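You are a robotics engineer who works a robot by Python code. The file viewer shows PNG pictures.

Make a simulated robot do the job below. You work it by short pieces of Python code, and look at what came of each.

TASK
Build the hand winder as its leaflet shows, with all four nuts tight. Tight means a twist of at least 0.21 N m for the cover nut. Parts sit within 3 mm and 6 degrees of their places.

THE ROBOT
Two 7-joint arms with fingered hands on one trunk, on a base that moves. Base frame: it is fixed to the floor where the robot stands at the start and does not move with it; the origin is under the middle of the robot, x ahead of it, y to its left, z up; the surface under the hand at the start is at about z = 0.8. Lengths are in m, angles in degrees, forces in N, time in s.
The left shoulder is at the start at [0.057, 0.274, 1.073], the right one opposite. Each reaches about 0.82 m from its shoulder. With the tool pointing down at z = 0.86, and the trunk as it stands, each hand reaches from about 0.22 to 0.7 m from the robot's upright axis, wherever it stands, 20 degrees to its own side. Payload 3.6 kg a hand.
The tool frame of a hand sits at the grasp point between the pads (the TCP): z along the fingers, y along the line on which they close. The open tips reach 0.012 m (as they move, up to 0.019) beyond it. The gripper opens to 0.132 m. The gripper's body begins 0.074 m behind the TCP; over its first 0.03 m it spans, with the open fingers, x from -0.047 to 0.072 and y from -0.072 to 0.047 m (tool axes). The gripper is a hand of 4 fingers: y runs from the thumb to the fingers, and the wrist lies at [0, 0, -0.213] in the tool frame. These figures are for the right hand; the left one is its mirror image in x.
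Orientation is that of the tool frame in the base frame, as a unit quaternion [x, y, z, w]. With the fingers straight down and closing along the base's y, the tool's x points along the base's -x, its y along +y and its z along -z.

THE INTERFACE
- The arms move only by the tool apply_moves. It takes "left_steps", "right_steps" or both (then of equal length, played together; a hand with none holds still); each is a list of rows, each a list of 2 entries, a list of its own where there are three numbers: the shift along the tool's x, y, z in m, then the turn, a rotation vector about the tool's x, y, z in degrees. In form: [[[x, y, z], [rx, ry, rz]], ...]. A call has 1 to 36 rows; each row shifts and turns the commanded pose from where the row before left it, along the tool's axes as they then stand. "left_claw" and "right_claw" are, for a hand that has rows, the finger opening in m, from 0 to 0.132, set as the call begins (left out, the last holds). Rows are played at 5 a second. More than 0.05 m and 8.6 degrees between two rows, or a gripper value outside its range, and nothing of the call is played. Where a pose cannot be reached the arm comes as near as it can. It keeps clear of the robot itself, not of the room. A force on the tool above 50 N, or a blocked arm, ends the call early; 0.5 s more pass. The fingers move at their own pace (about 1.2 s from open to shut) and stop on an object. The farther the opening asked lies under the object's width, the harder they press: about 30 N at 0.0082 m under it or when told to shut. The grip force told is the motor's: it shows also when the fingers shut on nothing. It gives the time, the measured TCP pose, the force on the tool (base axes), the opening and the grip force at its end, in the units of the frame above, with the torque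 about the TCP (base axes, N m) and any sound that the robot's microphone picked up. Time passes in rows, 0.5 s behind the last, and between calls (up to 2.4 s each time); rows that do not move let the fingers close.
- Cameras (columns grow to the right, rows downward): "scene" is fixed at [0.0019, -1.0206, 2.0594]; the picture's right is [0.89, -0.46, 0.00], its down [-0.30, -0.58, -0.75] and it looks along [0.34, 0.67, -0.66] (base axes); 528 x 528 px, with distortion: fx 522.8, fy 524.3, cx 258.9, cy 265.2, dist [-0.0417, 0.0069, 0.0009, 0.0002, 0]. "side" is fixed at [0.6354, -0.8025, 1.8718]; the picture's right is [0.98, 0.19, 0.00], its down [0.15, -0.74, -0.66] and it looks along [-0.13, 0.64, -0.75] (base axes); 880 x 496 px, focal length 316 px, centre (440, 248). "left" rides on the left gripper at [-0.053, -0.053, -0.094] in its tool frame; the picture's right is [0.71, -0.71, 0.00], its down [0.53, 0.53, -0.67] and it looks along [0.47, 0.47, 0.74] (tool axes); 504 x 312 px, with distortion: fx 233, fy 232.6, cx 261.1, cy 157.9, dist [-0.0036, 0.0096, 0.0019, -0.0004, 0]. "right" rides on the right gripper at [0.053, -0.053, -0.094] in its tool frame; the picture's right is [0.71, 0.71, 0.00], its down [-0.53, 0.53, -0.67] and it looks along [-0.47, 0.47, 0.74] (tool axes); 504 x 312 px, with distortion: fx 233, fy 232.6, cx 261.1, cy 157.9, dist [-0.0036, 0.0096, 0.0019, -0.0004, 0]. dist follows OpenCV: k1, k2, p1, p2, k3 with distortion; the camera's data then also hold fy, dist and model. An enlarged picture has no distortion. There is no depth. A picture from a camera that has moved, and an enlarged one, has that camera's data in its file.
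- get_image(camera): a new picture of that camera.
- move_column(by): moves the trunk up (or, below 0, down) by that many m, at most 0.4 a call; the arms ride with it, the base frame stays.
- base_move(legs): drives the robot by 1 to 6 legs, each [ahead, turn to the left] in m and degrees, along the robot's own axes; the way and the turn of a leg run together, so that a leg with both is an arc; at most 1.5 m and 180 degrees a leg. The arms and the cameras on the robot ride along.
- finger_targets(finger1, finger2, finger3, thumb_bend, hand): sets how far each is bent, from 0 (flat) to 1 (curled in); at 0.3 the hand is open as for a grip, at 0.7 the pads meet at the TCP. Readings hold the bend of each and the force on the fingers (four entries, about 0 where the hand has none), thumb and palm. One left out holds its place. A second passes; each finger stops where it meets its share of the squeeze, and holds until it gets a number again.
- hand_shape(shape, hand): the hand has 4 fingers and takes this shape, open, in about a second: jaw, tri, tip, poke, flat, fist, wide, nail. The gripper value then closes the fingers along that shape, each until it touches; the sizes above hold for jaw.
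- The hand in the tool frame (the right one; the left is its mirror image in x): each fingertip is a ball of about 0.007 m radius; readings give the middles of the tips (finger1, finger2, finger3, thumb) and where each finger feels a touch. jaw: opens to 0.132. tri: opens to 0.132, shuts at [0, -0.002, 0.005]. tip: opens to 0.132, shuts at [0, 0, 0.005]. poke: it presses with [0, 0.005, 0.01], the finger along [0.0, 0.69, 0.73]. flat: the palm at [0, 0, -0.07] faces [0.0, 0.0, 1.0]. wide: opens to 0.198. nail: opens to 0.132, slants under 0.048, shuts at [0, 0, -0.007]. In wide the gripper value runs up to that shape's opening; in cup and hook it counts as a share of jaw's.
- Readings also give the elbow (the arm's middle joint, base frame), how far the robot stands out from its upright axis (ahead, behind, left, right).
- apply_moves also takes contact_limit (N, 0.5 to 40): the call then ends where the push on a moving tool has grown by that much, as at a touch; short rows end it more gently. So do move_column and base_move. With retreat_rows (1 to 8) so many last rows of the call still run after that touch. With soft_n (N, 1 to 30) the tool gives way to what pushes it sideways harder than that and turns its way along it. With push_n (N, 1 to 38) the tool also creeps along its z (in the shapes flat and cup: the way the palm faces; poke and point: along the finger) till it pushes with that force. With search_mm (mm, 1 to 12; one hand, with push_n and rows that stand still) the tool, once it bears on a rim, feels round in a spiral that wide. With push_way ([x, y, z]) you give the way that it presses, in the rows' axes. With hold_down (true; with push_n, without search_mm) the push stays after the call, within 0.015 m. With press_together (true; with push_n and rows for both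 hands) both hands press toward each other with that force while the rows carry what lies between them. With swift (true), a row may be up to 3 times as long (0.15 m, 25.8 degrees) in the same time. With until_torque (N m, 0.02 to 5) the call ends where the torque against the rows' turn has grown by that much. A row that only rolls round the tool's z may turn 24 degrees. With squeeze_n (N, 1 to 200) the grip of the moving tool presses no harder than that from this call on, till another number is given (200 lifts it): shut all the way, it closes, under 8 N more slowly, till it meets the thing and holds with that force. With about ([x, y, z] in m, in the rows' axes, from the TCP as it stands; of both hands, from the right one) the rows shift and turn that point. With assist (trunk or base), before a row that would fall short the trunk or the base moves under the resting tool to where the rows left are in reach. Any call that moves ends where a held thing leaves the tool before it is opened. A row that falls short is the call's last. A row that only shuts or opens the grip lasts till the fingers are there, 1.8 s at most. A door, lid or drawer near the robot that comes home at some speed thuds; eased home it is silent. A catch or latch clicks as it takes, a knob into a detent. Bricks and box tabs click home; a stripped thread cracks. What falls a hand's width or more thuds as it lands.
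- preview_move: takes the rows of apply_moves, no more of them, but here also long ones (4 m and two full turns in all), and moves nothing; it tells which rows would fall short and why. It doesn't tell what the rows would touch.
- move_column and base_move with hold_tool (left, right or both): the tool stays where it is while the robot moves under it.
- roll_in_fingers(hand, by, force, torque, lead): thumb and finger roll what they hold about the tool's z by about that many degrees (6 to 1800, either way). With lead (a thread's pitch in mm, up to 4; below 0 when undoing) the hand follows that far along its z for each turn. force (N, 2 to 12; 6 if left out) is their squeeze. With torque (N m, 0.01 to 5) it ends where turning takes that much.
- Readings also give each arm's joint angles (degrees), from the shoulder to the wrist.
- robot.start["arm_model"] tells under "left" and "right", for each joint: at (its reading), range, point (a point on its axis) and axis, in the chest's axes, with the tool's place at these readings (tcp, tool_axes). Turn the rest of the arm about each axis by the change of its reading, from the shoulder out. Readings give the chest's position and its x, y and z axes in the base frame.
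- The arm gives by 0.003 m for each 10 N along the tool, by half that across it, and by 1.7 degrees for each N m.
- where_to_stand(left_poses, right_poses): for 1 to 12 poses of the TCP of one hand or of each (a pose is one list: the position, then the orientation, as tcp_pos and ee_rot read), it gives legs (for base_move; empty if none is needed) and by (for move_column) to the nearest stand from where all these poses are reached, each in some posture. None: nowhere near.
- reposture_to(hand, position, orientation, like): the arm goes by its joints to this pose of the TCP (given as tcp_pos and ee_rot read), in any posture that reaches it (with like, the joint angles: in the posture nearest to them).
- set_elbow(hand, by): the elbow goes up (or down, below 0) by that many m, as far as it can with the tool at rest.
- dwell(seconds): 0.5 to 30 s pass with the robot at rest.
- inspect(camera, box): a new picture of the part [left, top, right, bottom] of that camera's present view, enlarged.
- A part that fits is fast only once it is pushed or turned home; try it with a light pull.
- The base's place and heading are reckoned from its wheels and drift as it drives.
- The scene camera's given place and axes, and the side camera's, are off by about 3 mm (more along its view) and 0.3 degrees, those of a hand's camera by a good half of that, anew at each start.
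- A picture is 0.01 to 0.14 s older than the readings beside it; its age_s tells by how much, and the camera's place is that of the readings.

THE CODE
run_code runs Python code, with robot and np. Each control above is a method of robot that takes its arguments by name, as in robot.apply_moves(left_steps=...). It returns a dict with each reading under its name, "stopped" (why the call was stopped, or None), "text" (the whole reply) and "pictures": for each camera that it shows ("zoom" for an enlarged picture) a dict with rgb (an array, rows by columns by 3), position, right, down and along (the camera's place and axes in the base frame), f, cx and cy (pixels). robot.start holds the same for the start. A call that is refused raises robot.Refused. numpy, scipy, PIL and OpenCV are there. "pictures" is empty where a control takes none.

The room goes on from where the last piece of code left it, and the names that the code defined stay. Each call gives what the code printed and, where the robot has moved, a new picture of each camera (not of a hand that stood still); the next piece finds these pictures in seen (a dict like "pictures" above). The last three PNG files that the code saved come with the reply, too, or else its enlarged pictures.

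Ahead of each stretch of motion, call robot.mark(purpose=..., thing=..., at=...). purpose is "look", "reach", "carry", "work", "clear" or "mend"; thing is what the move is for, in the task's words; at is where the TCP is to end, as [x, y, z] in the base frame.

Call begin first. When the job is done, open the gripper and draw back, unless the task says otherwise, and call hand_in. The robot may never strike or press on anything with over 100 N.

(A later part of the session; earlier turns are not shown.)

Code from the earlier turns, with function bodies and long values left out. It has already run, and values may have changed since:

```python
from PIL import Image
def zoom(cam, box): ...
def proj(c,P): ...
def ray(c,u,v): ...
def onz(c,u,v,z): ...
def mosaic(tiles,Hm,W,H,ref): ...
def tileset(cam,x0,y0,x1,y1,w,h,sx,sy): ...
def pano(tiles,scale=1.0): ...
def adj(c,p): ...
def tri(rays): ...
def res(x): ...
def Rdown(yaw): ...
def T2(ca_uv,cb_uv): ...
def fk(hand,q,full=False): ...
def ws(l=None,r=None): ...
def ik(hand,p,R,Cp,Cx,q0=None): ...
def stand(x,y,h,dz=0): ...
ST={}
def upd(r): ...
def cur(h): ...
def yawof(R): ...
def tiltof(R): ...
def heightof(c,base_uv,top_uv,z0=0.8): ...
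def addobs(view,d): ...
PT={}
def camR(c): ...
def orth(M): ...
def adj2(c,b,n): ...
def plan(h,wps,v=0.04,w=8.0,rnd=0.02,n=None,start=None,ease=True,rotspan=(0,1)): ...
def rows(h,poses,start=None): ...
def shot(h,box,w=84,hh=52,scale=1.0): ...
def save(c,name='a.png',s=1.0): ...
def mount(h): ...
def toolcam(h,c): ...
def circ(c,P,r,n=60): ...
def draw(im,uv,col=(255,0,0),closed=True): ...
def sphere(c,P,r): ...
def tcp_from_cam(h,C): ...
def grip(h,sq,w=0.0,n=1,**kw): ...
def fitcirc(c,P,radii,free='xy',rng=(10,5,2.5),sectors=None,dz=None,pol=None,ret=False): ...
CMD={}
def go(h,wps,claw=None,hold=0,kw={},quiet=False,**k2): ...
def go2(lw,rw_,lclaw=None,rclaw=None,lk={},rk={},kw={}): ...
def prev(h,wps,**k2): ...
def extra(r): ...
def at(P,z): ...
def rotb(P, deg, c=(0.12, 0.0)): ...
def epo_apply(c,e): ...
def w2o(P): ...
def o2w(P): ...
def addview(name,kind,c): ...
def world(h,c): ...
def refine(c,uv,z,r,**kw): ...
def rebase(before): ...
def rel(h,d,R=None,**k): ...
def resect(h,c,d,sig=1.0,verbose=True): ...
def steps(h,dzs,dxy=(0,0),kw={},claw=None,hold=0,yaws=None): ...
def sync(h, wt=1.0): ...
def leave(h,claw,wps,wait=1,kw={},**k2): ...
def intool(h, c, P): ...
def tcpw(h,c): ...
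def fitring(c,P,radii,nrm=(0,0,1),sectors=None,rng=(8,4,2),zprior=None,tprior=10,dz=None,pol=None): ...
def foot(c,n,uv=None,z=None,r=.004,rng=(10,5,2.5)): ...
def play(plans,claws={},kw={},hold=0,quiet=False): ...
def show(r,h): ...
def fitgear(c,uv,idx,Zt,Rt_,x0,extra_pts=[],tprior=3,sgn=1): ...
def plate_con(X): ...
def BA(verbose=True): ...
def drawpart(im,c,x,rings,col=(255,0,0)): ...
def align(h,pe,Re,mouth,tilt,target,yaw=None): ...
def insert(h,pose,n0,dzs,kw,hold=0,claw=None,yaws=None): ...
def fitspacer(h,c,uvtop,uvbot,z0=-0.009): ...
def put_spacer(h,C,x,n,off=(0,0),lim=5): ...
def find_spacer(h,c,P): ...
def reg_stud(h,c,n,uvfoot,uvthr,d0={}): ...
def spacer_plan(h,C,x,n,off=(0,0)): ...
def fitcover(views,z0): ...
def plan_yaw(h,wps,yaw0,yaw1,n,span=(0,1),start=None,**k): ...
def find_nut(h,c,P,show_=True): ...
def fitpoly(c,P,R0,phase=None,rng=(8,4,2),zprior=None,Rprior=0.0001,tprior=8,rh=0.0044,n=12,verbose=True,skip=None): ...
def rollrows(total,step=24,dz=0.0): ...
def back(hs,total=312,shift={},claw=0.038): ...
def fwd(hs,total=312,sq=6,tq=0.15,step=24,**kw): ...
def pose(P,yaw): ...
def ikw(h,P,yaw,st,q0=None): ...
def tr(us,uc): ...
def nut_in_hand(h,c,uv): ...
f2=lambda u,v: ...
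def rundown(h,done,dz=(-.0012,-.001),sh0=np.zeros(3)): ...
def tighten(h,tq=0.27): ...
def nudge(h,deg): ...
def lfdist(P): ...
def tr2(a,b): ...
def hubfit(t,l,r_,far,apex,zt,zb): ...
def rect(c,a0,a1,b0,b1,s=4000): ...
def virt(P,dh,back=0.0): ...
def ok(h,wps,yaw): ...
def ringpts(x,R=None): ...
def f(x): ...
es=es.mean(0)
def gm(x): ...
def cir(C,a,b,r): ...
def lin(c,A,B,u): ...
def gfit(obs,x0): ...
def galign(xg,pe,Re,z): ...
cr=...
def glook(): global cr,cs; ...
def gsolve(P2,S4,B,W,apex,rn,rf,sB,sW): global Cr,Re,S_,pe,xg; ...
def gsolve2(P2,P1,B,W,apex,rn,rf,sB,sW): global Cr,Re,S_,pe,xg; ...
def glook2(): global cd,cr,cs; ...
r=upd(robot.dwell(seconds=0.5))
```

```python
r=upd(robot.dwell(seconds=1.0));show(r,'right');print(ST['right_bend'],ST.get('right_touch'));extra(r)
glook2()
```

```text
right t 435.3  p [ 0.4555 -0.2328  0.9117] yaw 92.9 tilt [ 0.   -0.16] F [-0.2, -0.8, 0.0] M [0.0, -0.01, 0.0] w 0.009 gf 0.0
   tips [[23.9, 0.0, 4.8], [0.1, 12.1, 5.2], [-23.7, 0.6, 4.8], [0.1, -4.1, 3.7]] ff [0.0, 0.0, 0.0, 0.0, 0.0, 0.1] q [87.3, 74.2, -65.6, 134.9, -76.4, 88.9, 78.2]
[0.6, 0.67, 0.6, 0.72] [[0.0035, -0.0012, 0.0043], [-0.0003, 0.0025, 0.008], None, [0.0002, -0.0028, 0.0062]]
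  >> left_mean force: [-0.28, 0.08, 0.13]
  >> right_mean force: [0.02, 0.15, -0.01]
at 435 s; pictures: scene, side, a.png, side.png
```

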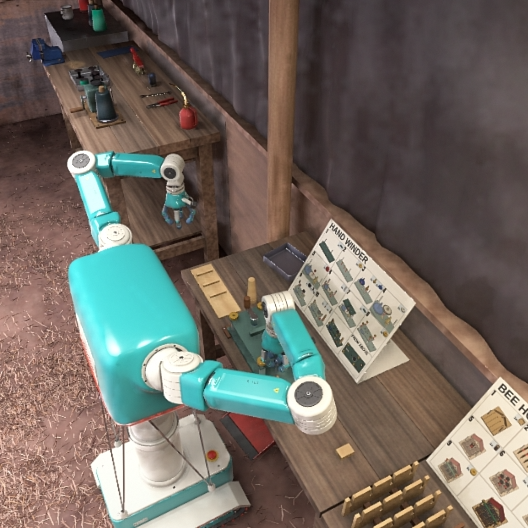

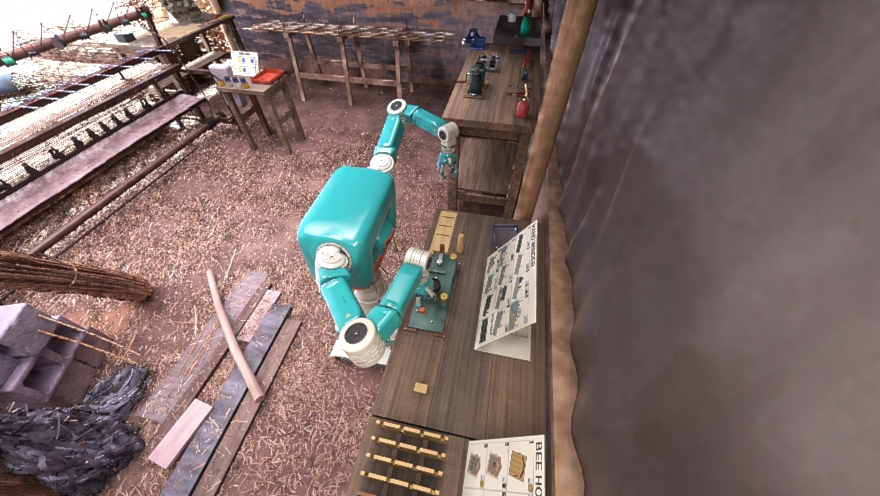

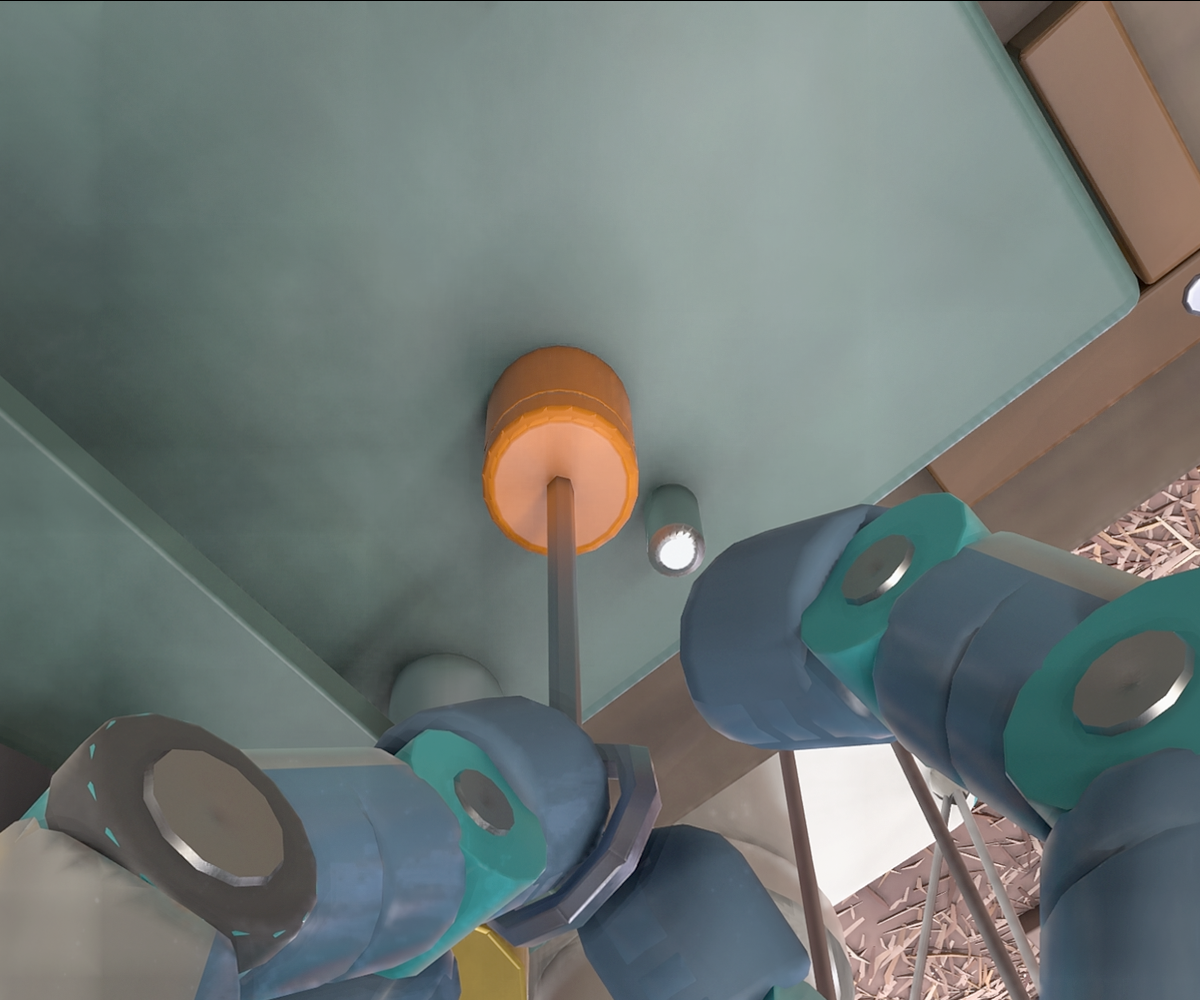

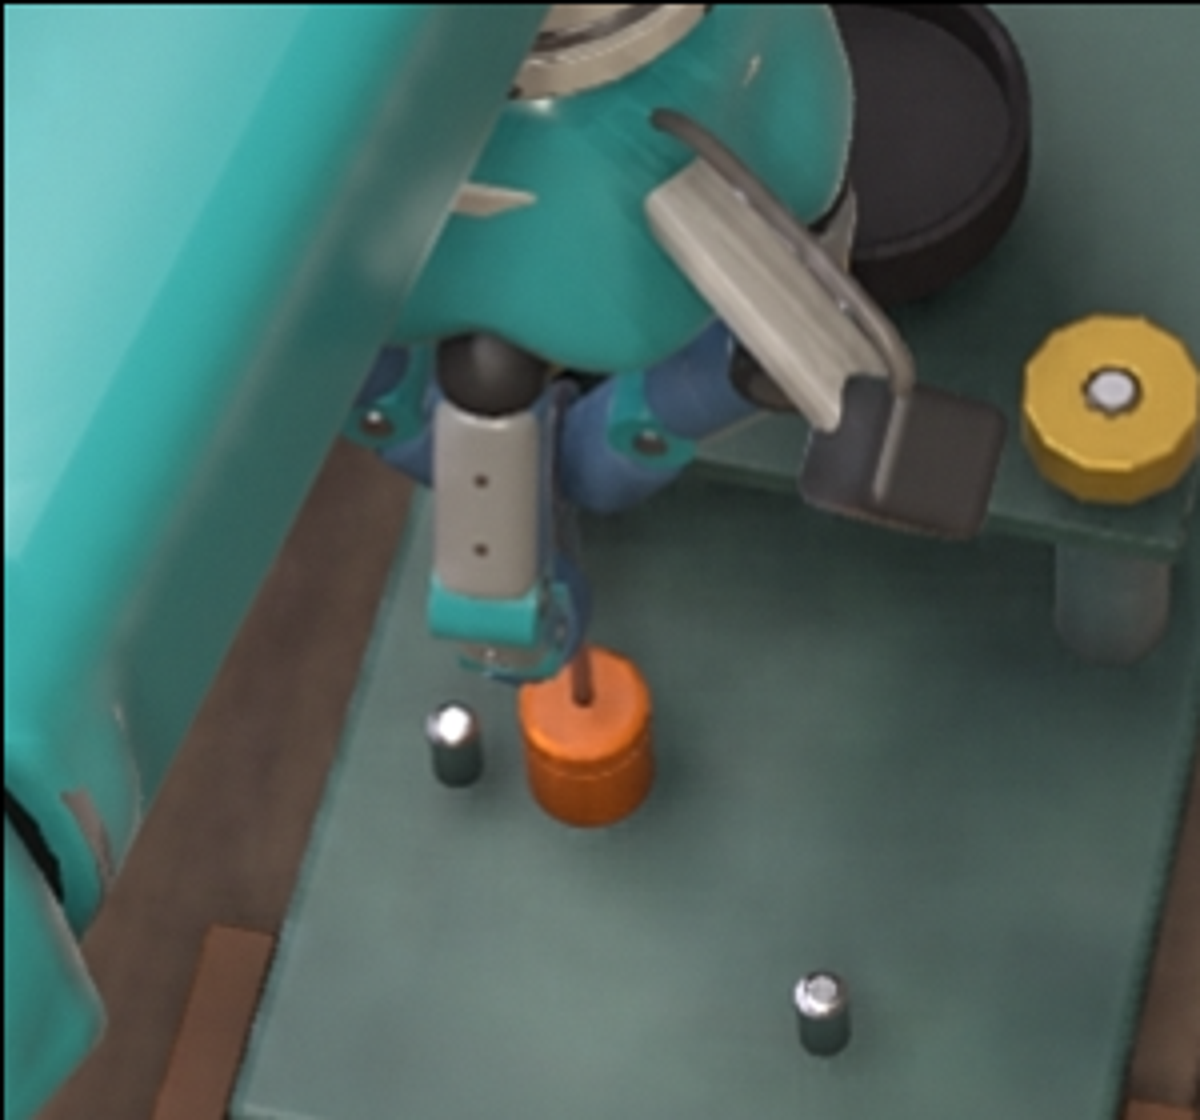

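```python
r=upd(robot.dwell(seconds=1.0));show(r,'right');print(ST['right_bend'],[l for l in r['text'].split('\n') if 'touch' in l]);extra(r)
glook2()
```

```text
right t 436.3  p [ 0.4555 -0.2328  0.9117] yaw 92.9 tilt [ 0.   -0.16] F [0.6, 0.5, 0.0] M [0.01, -0.02, -0.02] w 0.0091 gf 0.0
   tips [[23.9, 0.0, 4.8], [-0.1, 7.0, 5.3], [-23.7, 0.6, 4.8], [0.1, -4.1, 3.7]] ff [0.0, 0.1, 0.1, 0.1, 0.0, 0.1] q [87.3, 74.2, -65.6, 134.9, -76.4, 88.9, 78.2]
[0.6, 0.7, 0.6, 0.72] []
  >> left_mean force: [0.31, 0.25, 0.18]
  >> right_mean force: [0.01, -0.16, 0.01]
at 436 s; pictures: scene, side, a.png, side.png
```

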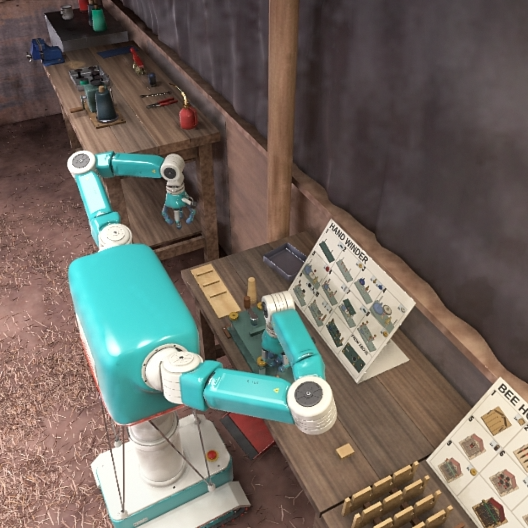

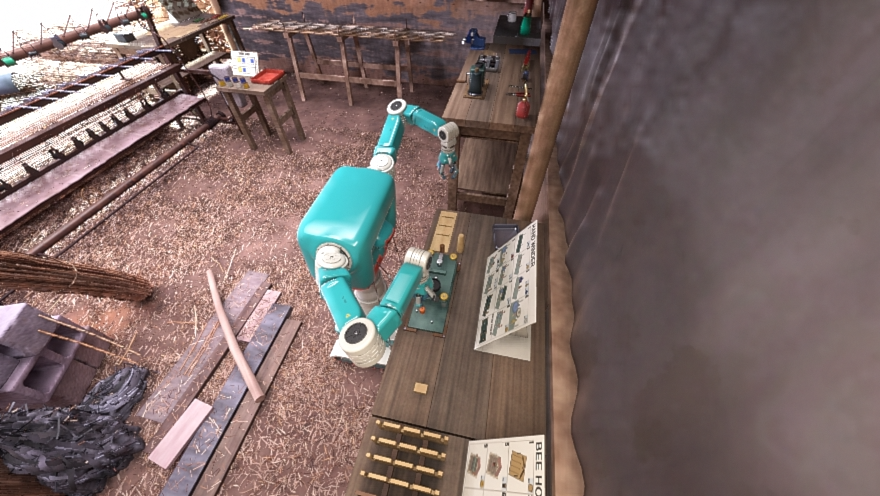

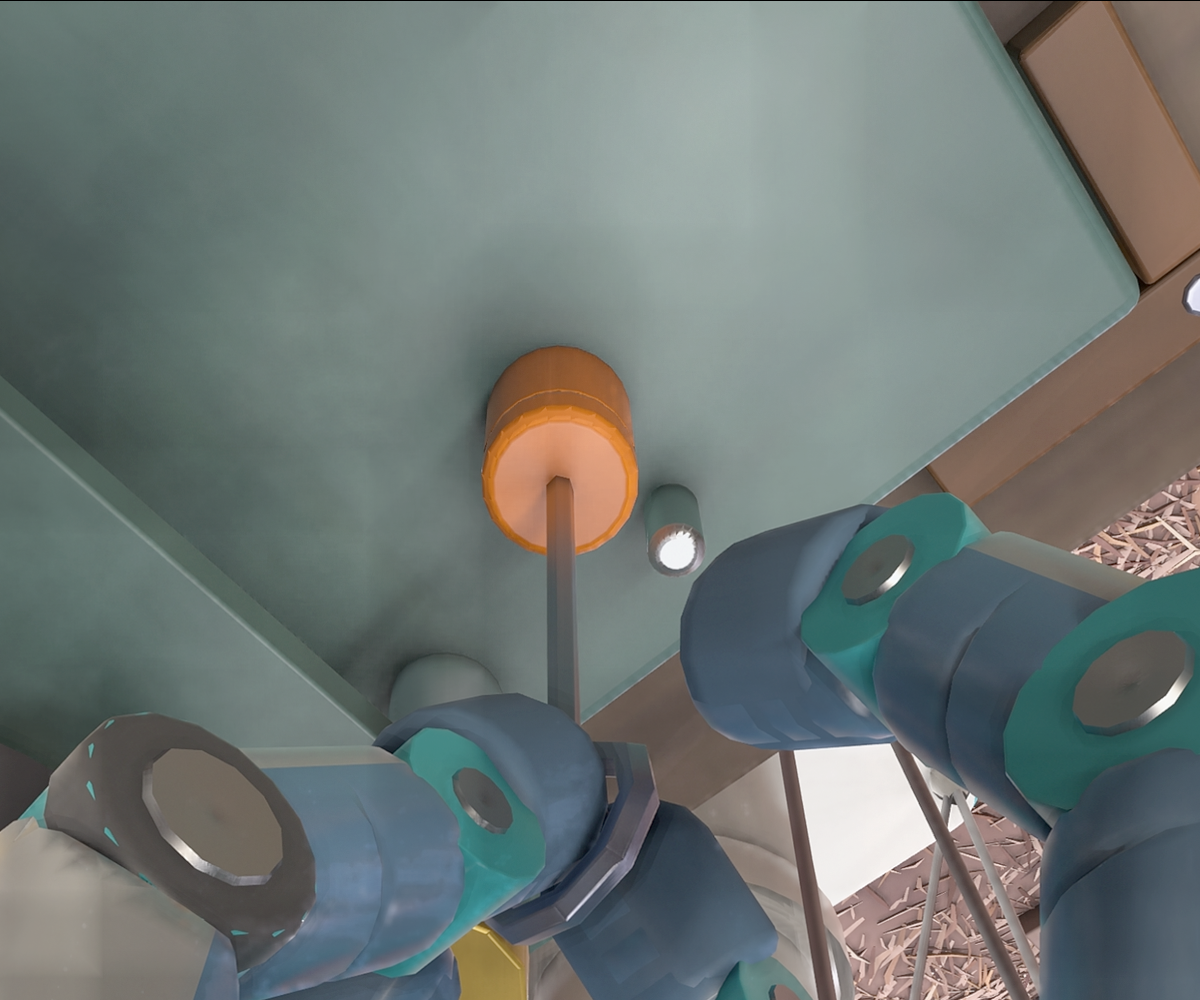

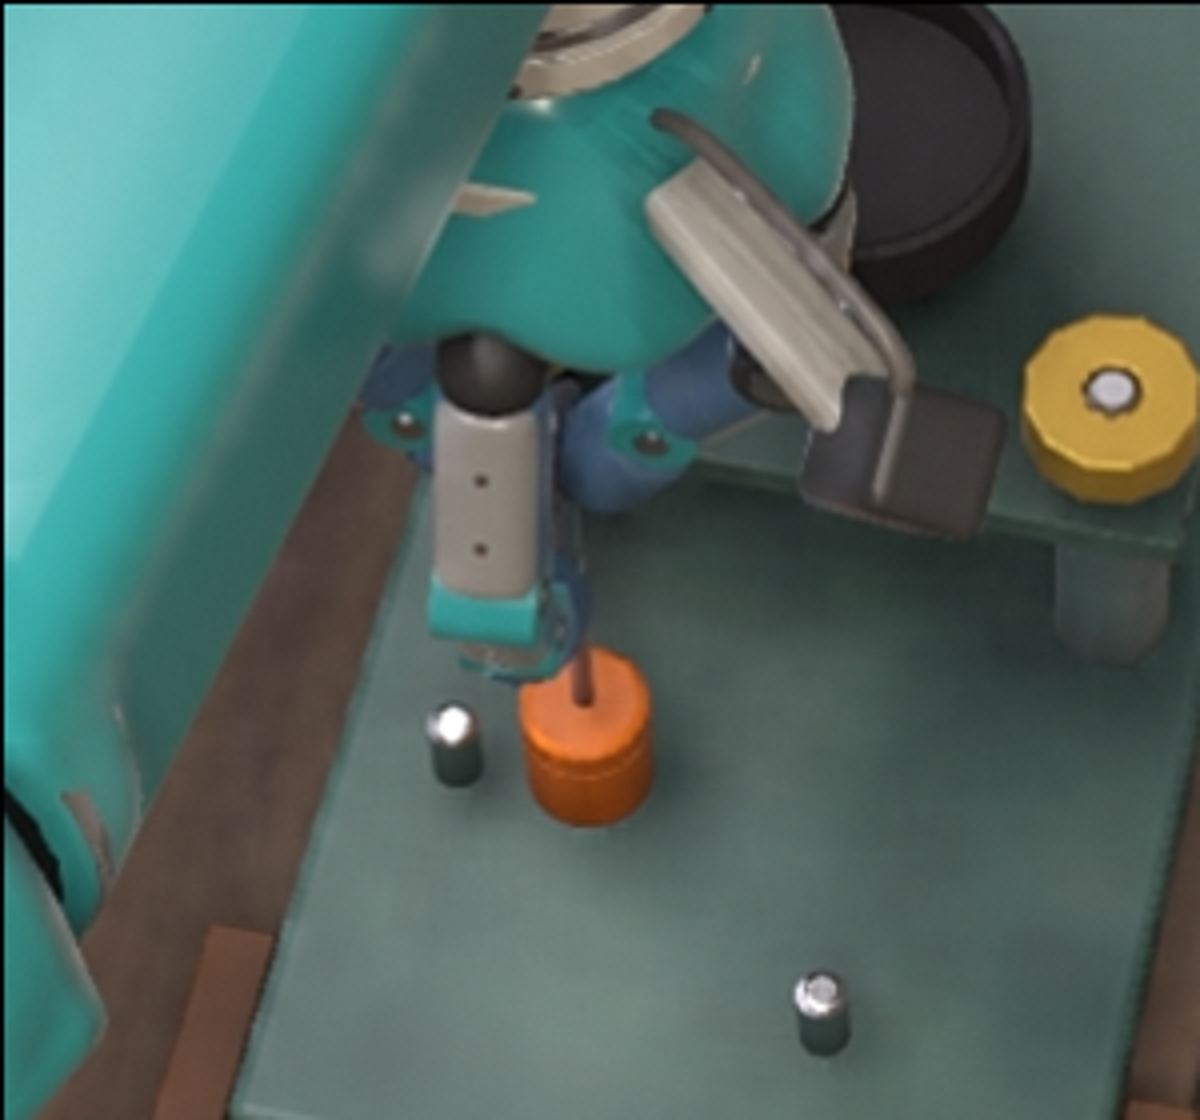

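```python
r=upd(robot.finger_targets(finger2=0.76,thumb_bend=0.75,hand='right'));show(r,'right');print(ST['right_bend'],[l for l in r['text'].split('\n') if 'touch' in l]);extra(r)
glook2()
```

```text
right t 437.2  p [ 0.4555 -0.2328  0.9117] yaw 92.9 tilt [ 0.   -0.16] F [0.2, -0.1, -0.2] M [0.02, 0.01, 0.01] w 0.009 gf 0.1
   tips [[23.9, 0.0, 4.8], [-0.1, 7.0, 5.3], [-23.7, 0.6, 4.8], [-0.7, -2.4, 3.1]] ff [0.0, 0.1, 0.0, 0.0, 0.0, 0.0] q [87.3, 74.2, -65.6, 134.9, -76.4, 88.9, 78.2]
[0.6, 0.7, 0.6, 0.72] []
  >> left_mean force: [-0.17, 0.09, 0.08]
  >> right_mean force: [0.06, 0.13, 0.25]
at 437 s; pictures: scene, side, a.png, side.png
```

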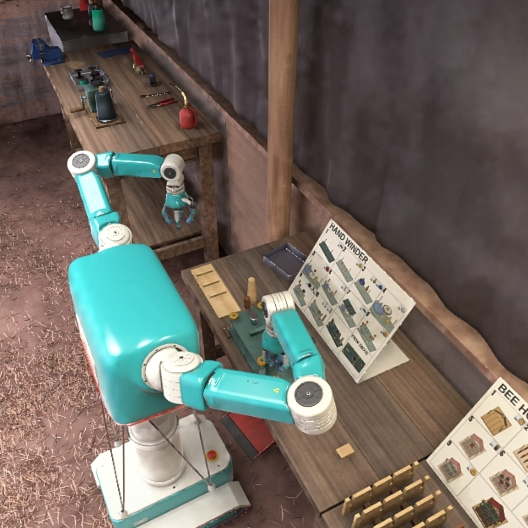

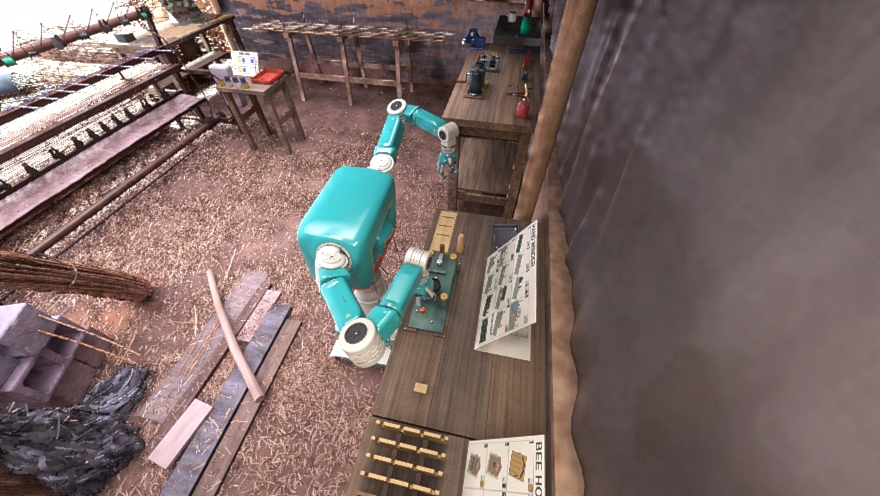

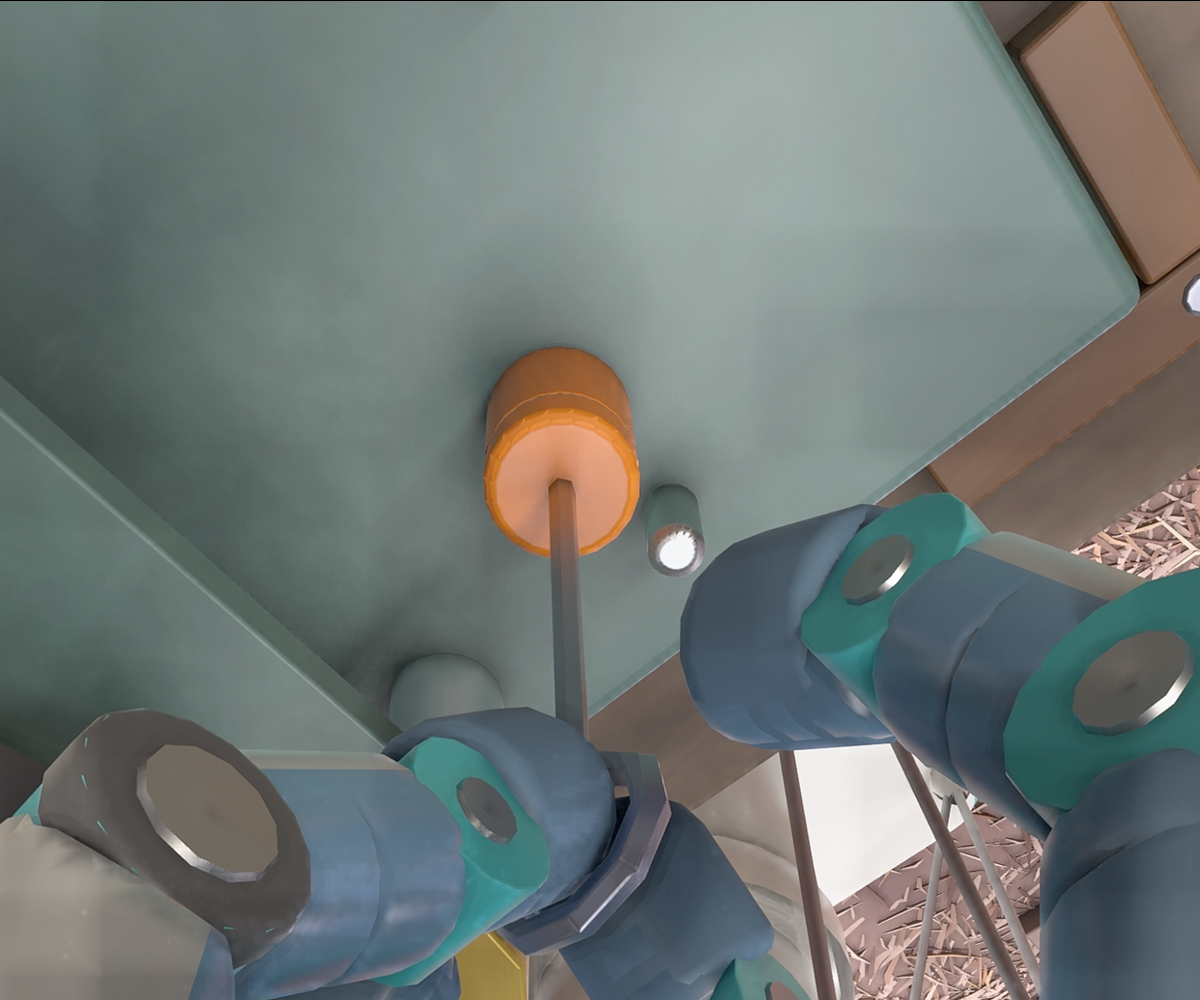

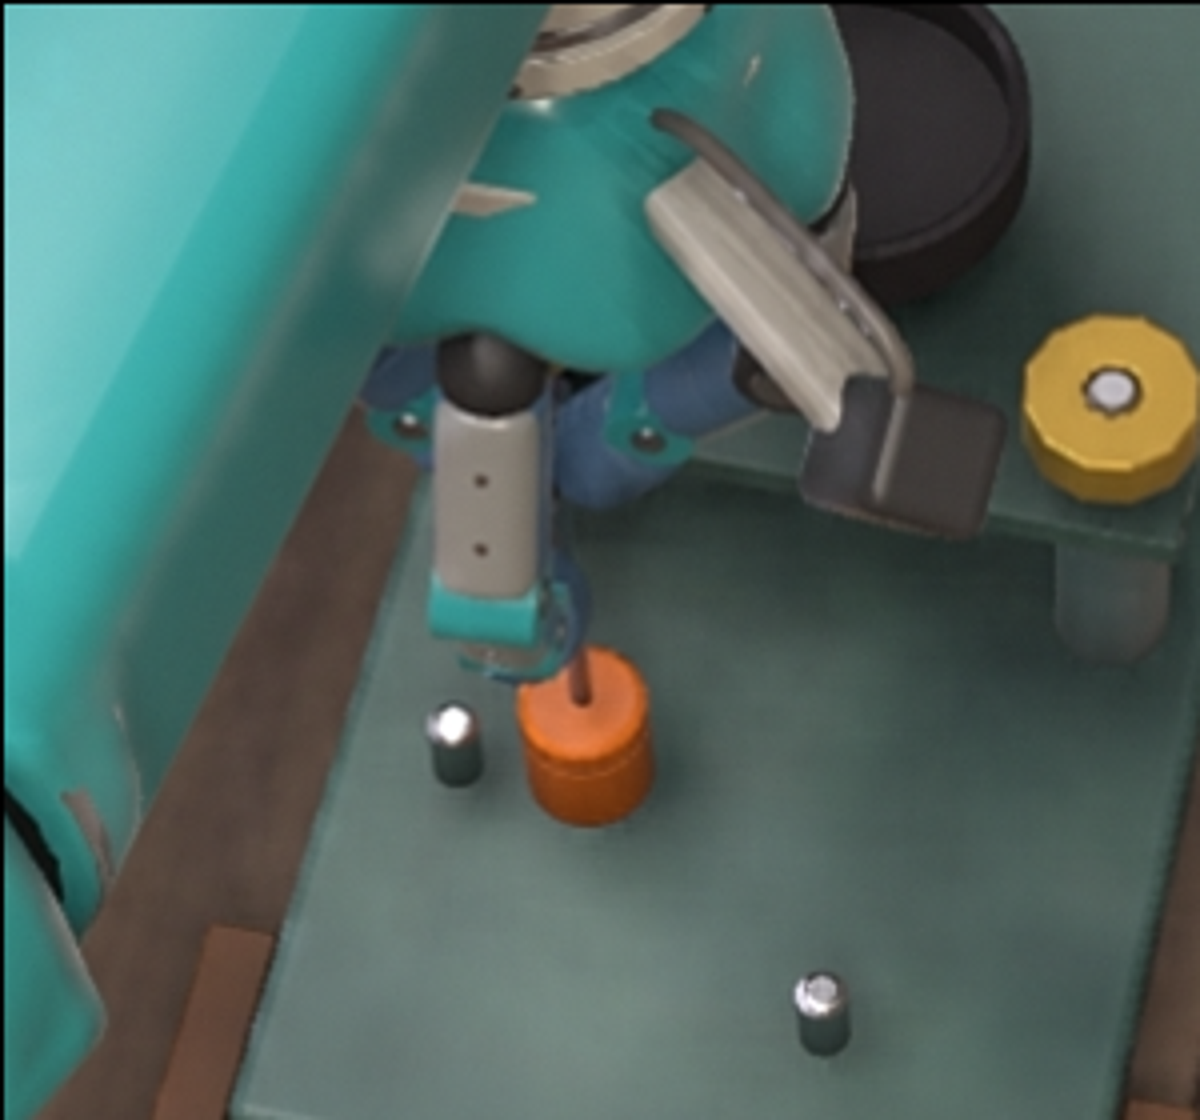

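```python
r=upd(robot.dwell(seconds=1.0));show(r,'right');print(ST['right_bend'],[l for l in r['text'].split('\n') if 'touch' in l]);extra(r)
glook2()
```

```text
right t 438.2  p [ 0.4555 -0.2328  0.9117] yaw 92.9 tilt [ 0.   -0.16] F [-0.5, -0.1, -0.3] M [0.02, -0.02, 0.02] w 0.009 gf 0.0
   tips [[23.9, 0.0, 4.8], [-0.1, 7.0, 5.3], [-23.7, 0.6, 4.8], [-0.7, -2.4, 3.1]] ff [0.0, 0.0, 0.1, 0.0, 0.0, 0.0] q [87.3, 74.2, -65.6, 134.9, -76.4, 88.9, 78.2]
[0.6, 0.7, 0.6, 0.72] []
  >> left_mean force: [-0.22, -0.17, 0.11]
  >> right_mean force: [-0.17, -0.16, 0.01]
at 438 s; pictures: scene, side, a.png, side.png
```

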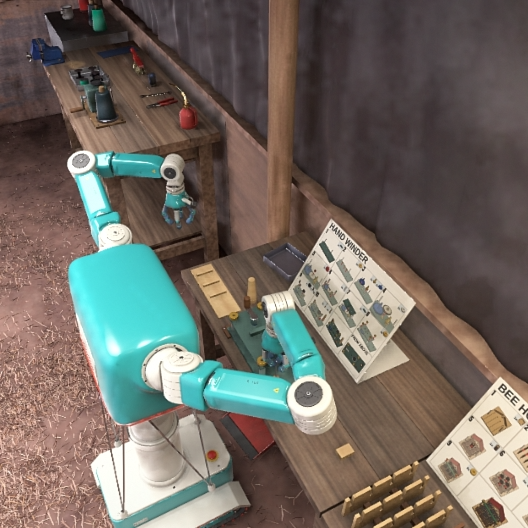

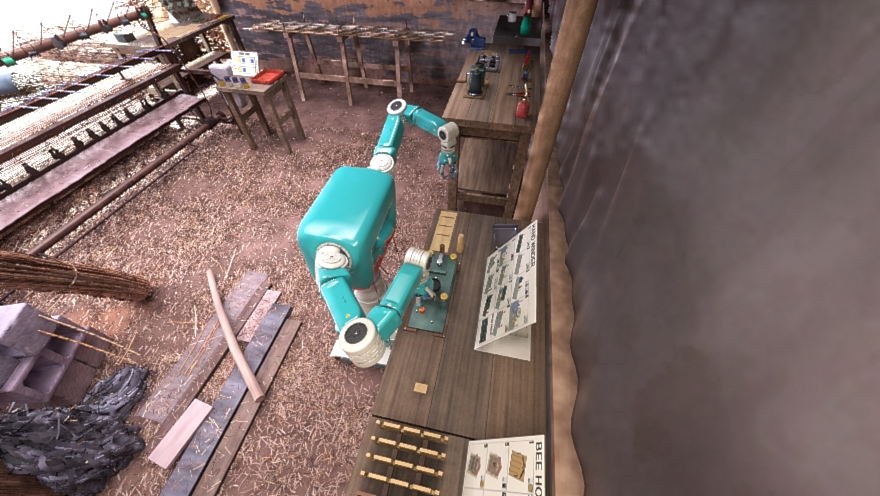

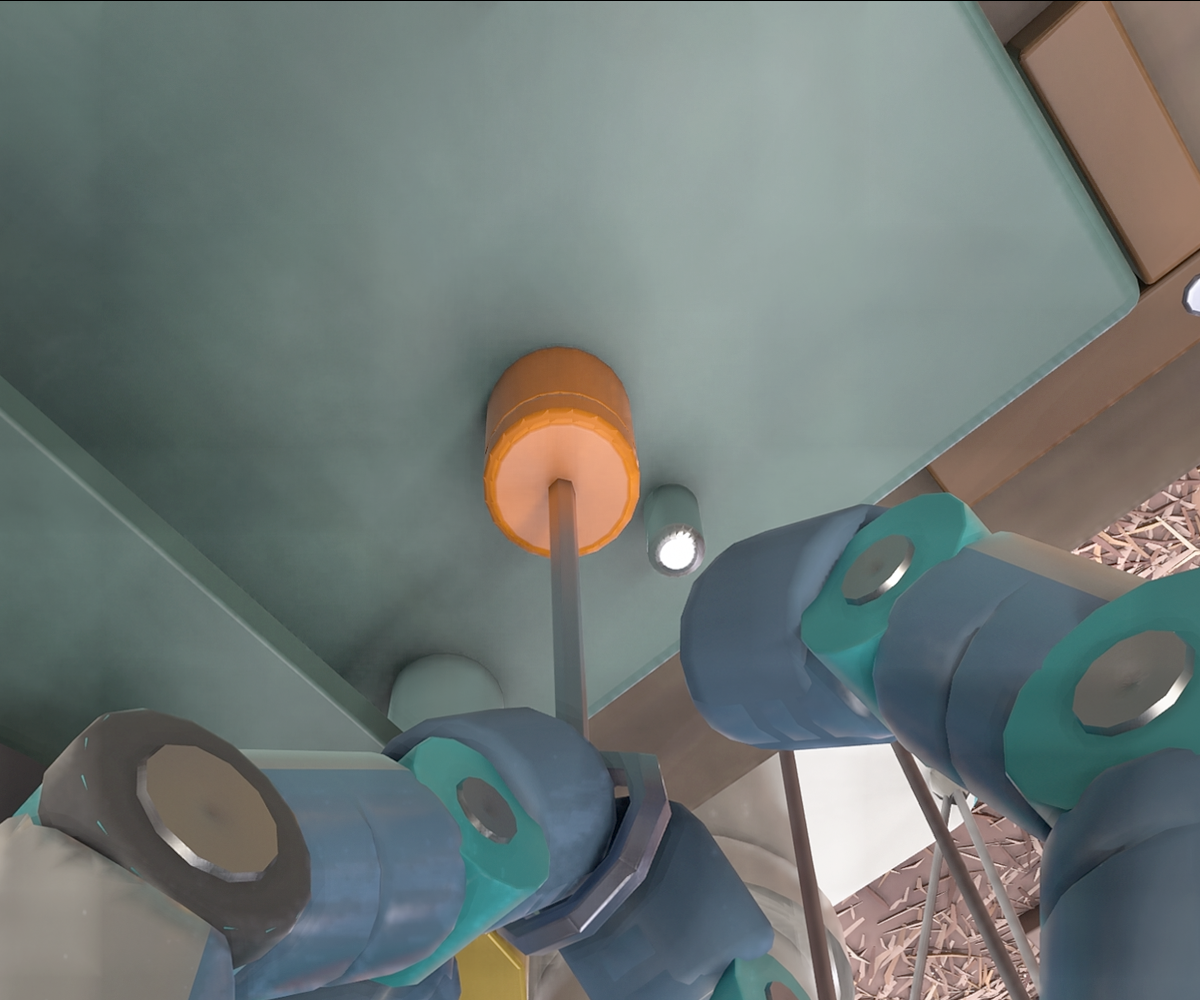

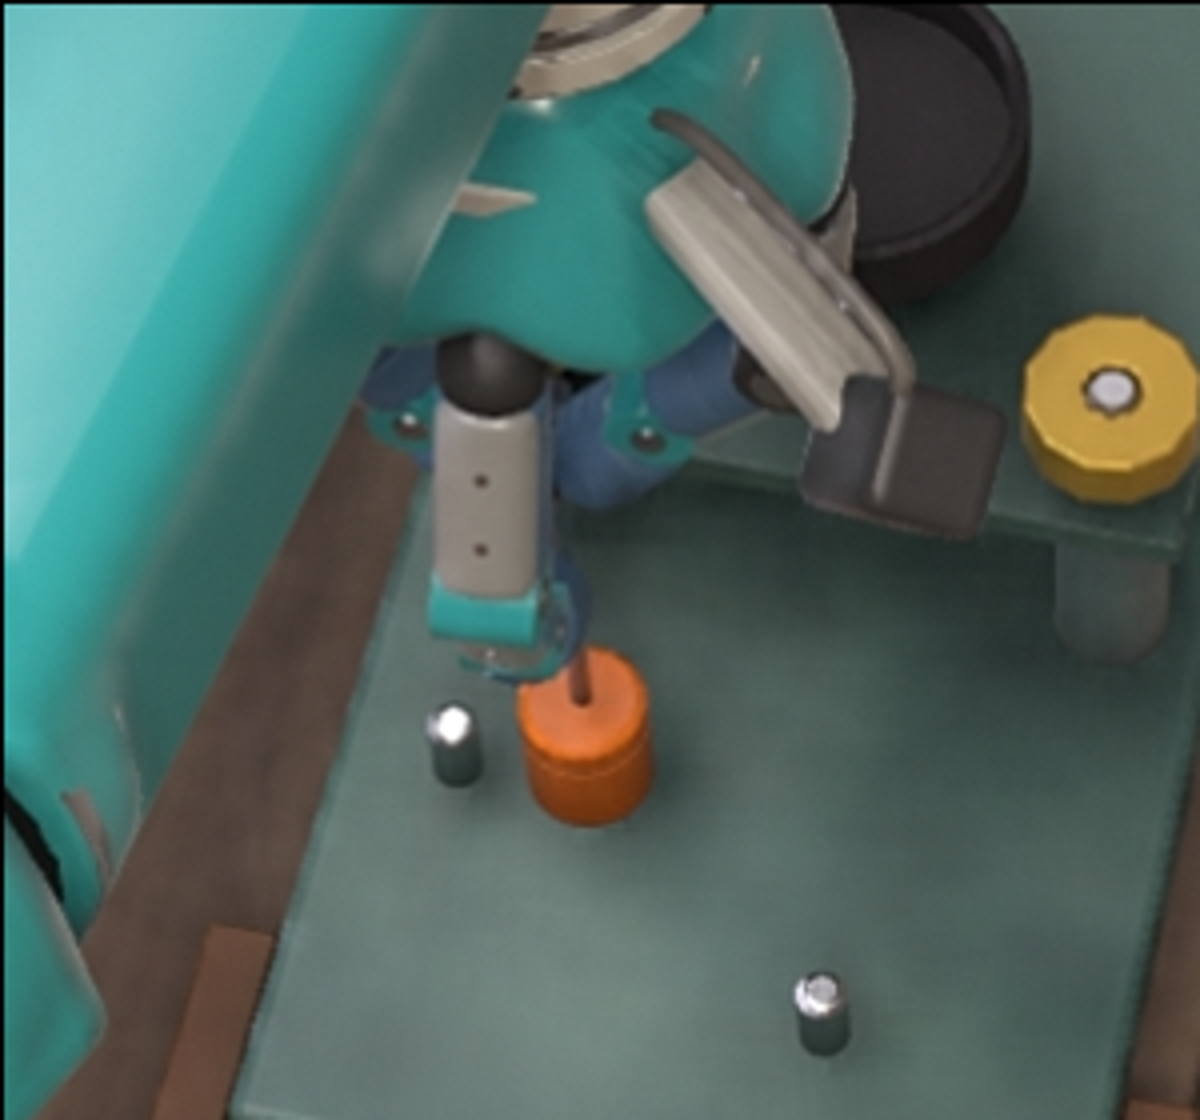

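```python
p0=CMD['right'][0].copy()
robot.mark(purpose='carry',thing='wire guide',at=[0.4375,-0.2348,0.932])
r=steps('right',[.001,.002,.003,.004,.004,.003,.002,.0015,.001],hold=1)
glook2()
```

```text
right t 440.3  p [ 0.4552 -0.2329  0.9334] yaw 92.9 tilt [ 0. -0.] F [0.5, -0.2, 0.3] M [-0.01, -0.02, 0.01] w 0.0089 gf 2.1
   tips [[23.9, 0.0, 4.8], [-0.3, 5.7, 4.2], [-23.7, 0.6, 4.8], [0.2, -1.6, 1.7]] ff [0.1, 2.0, 0.0, 0.0, 2.0, 0.0] q [89.5, 74.8, -63.7, 133.9, -72.9, 90.9, 77.6]
   meas-cmd mm [-1.2  0.4 -0.9]
  >> right_touch: [-, [0.0011, 0.0041, 0.0032], -, [0.0004, 0.0008, 0.0006]]
at 440 s; pictures: scene, right, side, a.png, side.png
```

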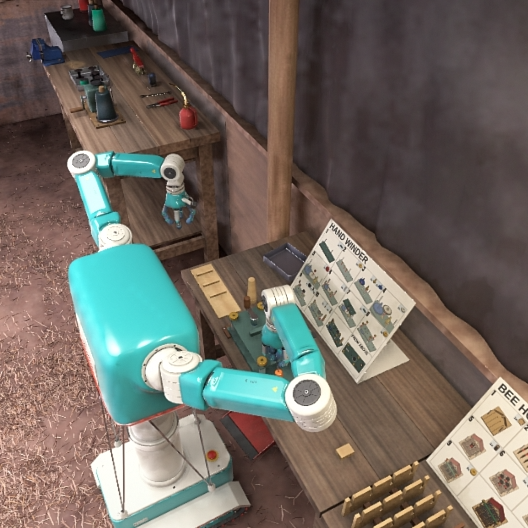

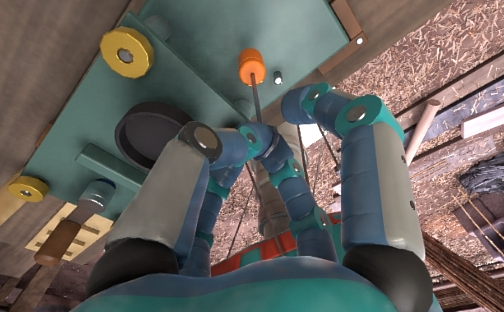

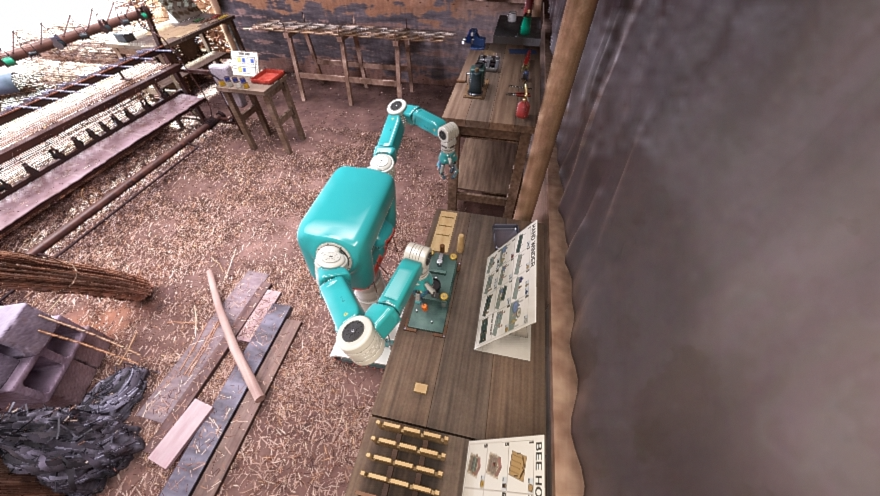

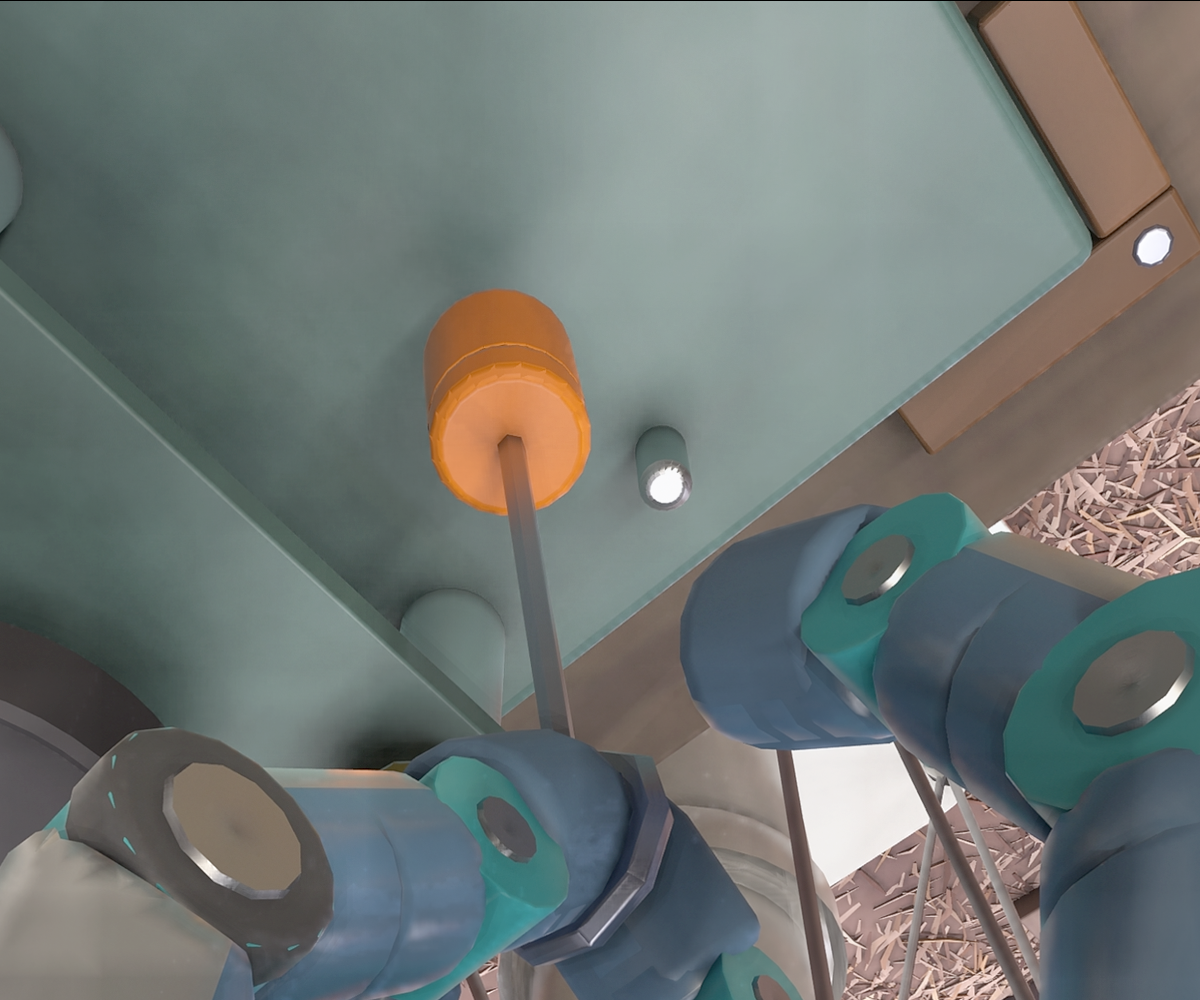

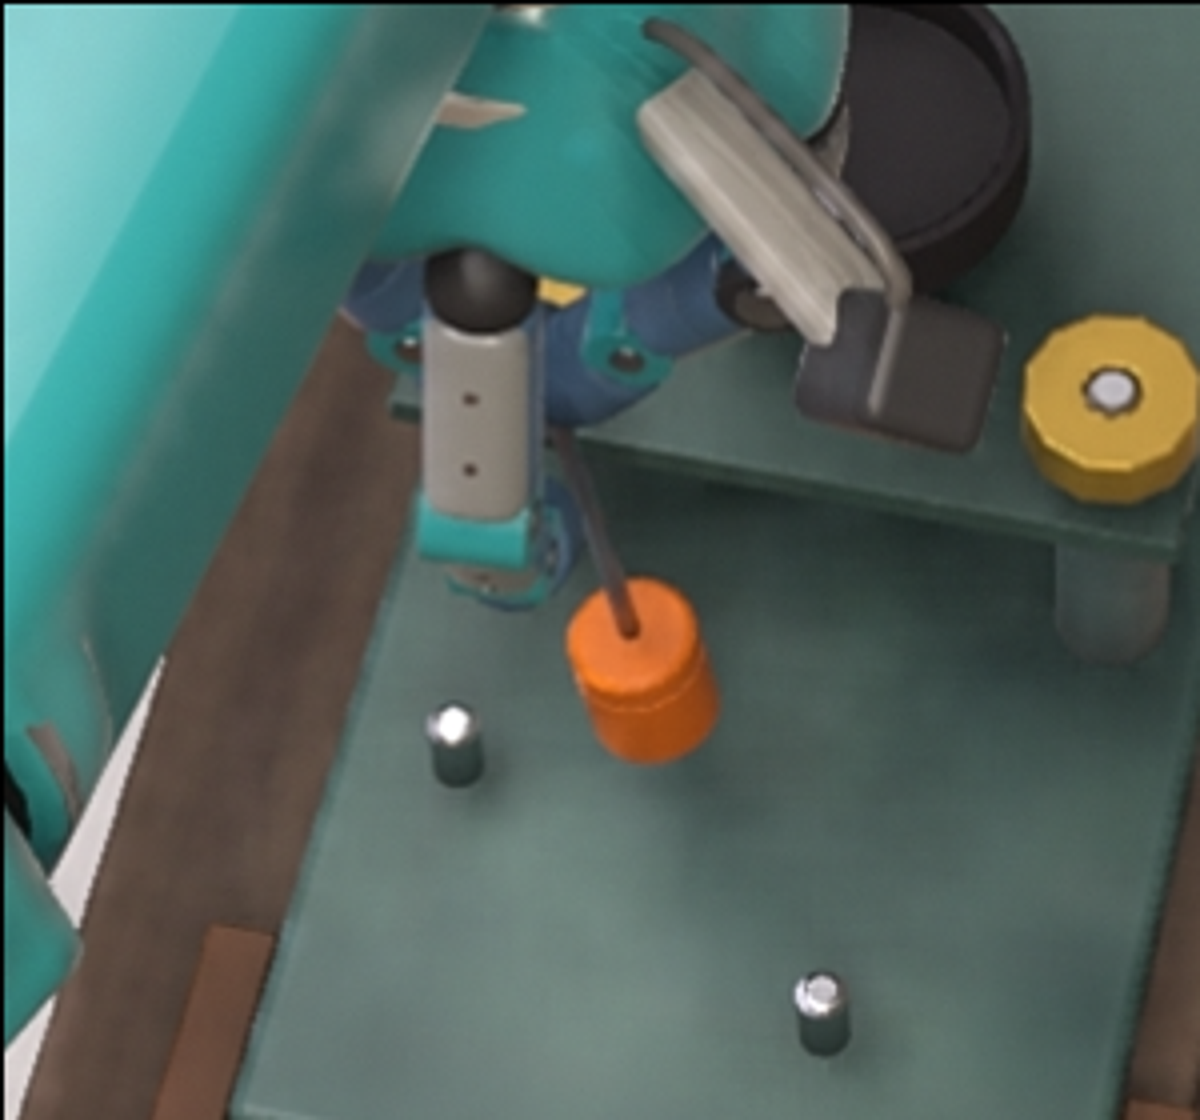

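```python
print(es, cr['rgb'].shape)
Image.fromarray((255*(cr['rgb']/255.)**.7).astype(np.uint8)).save('a.png')
c0=world('right') if False else None
print(proj(cr,np.array([at(PT['P2'],.8255),at(PT['P1'],.8255),at(PT['S3'],.8785),at(PT['S4'],.8785)])))
```

```text
[ 0.1399 -1.9374] (1200, 2033, 3)
[[ 937.7579 -109.0198]
 [1068.8038  483.7613]
 [ 834.0141  875.1708]
 [ 173.7569  332.0264]]
at 440 s; pictures: none, as the robot has not moved
```

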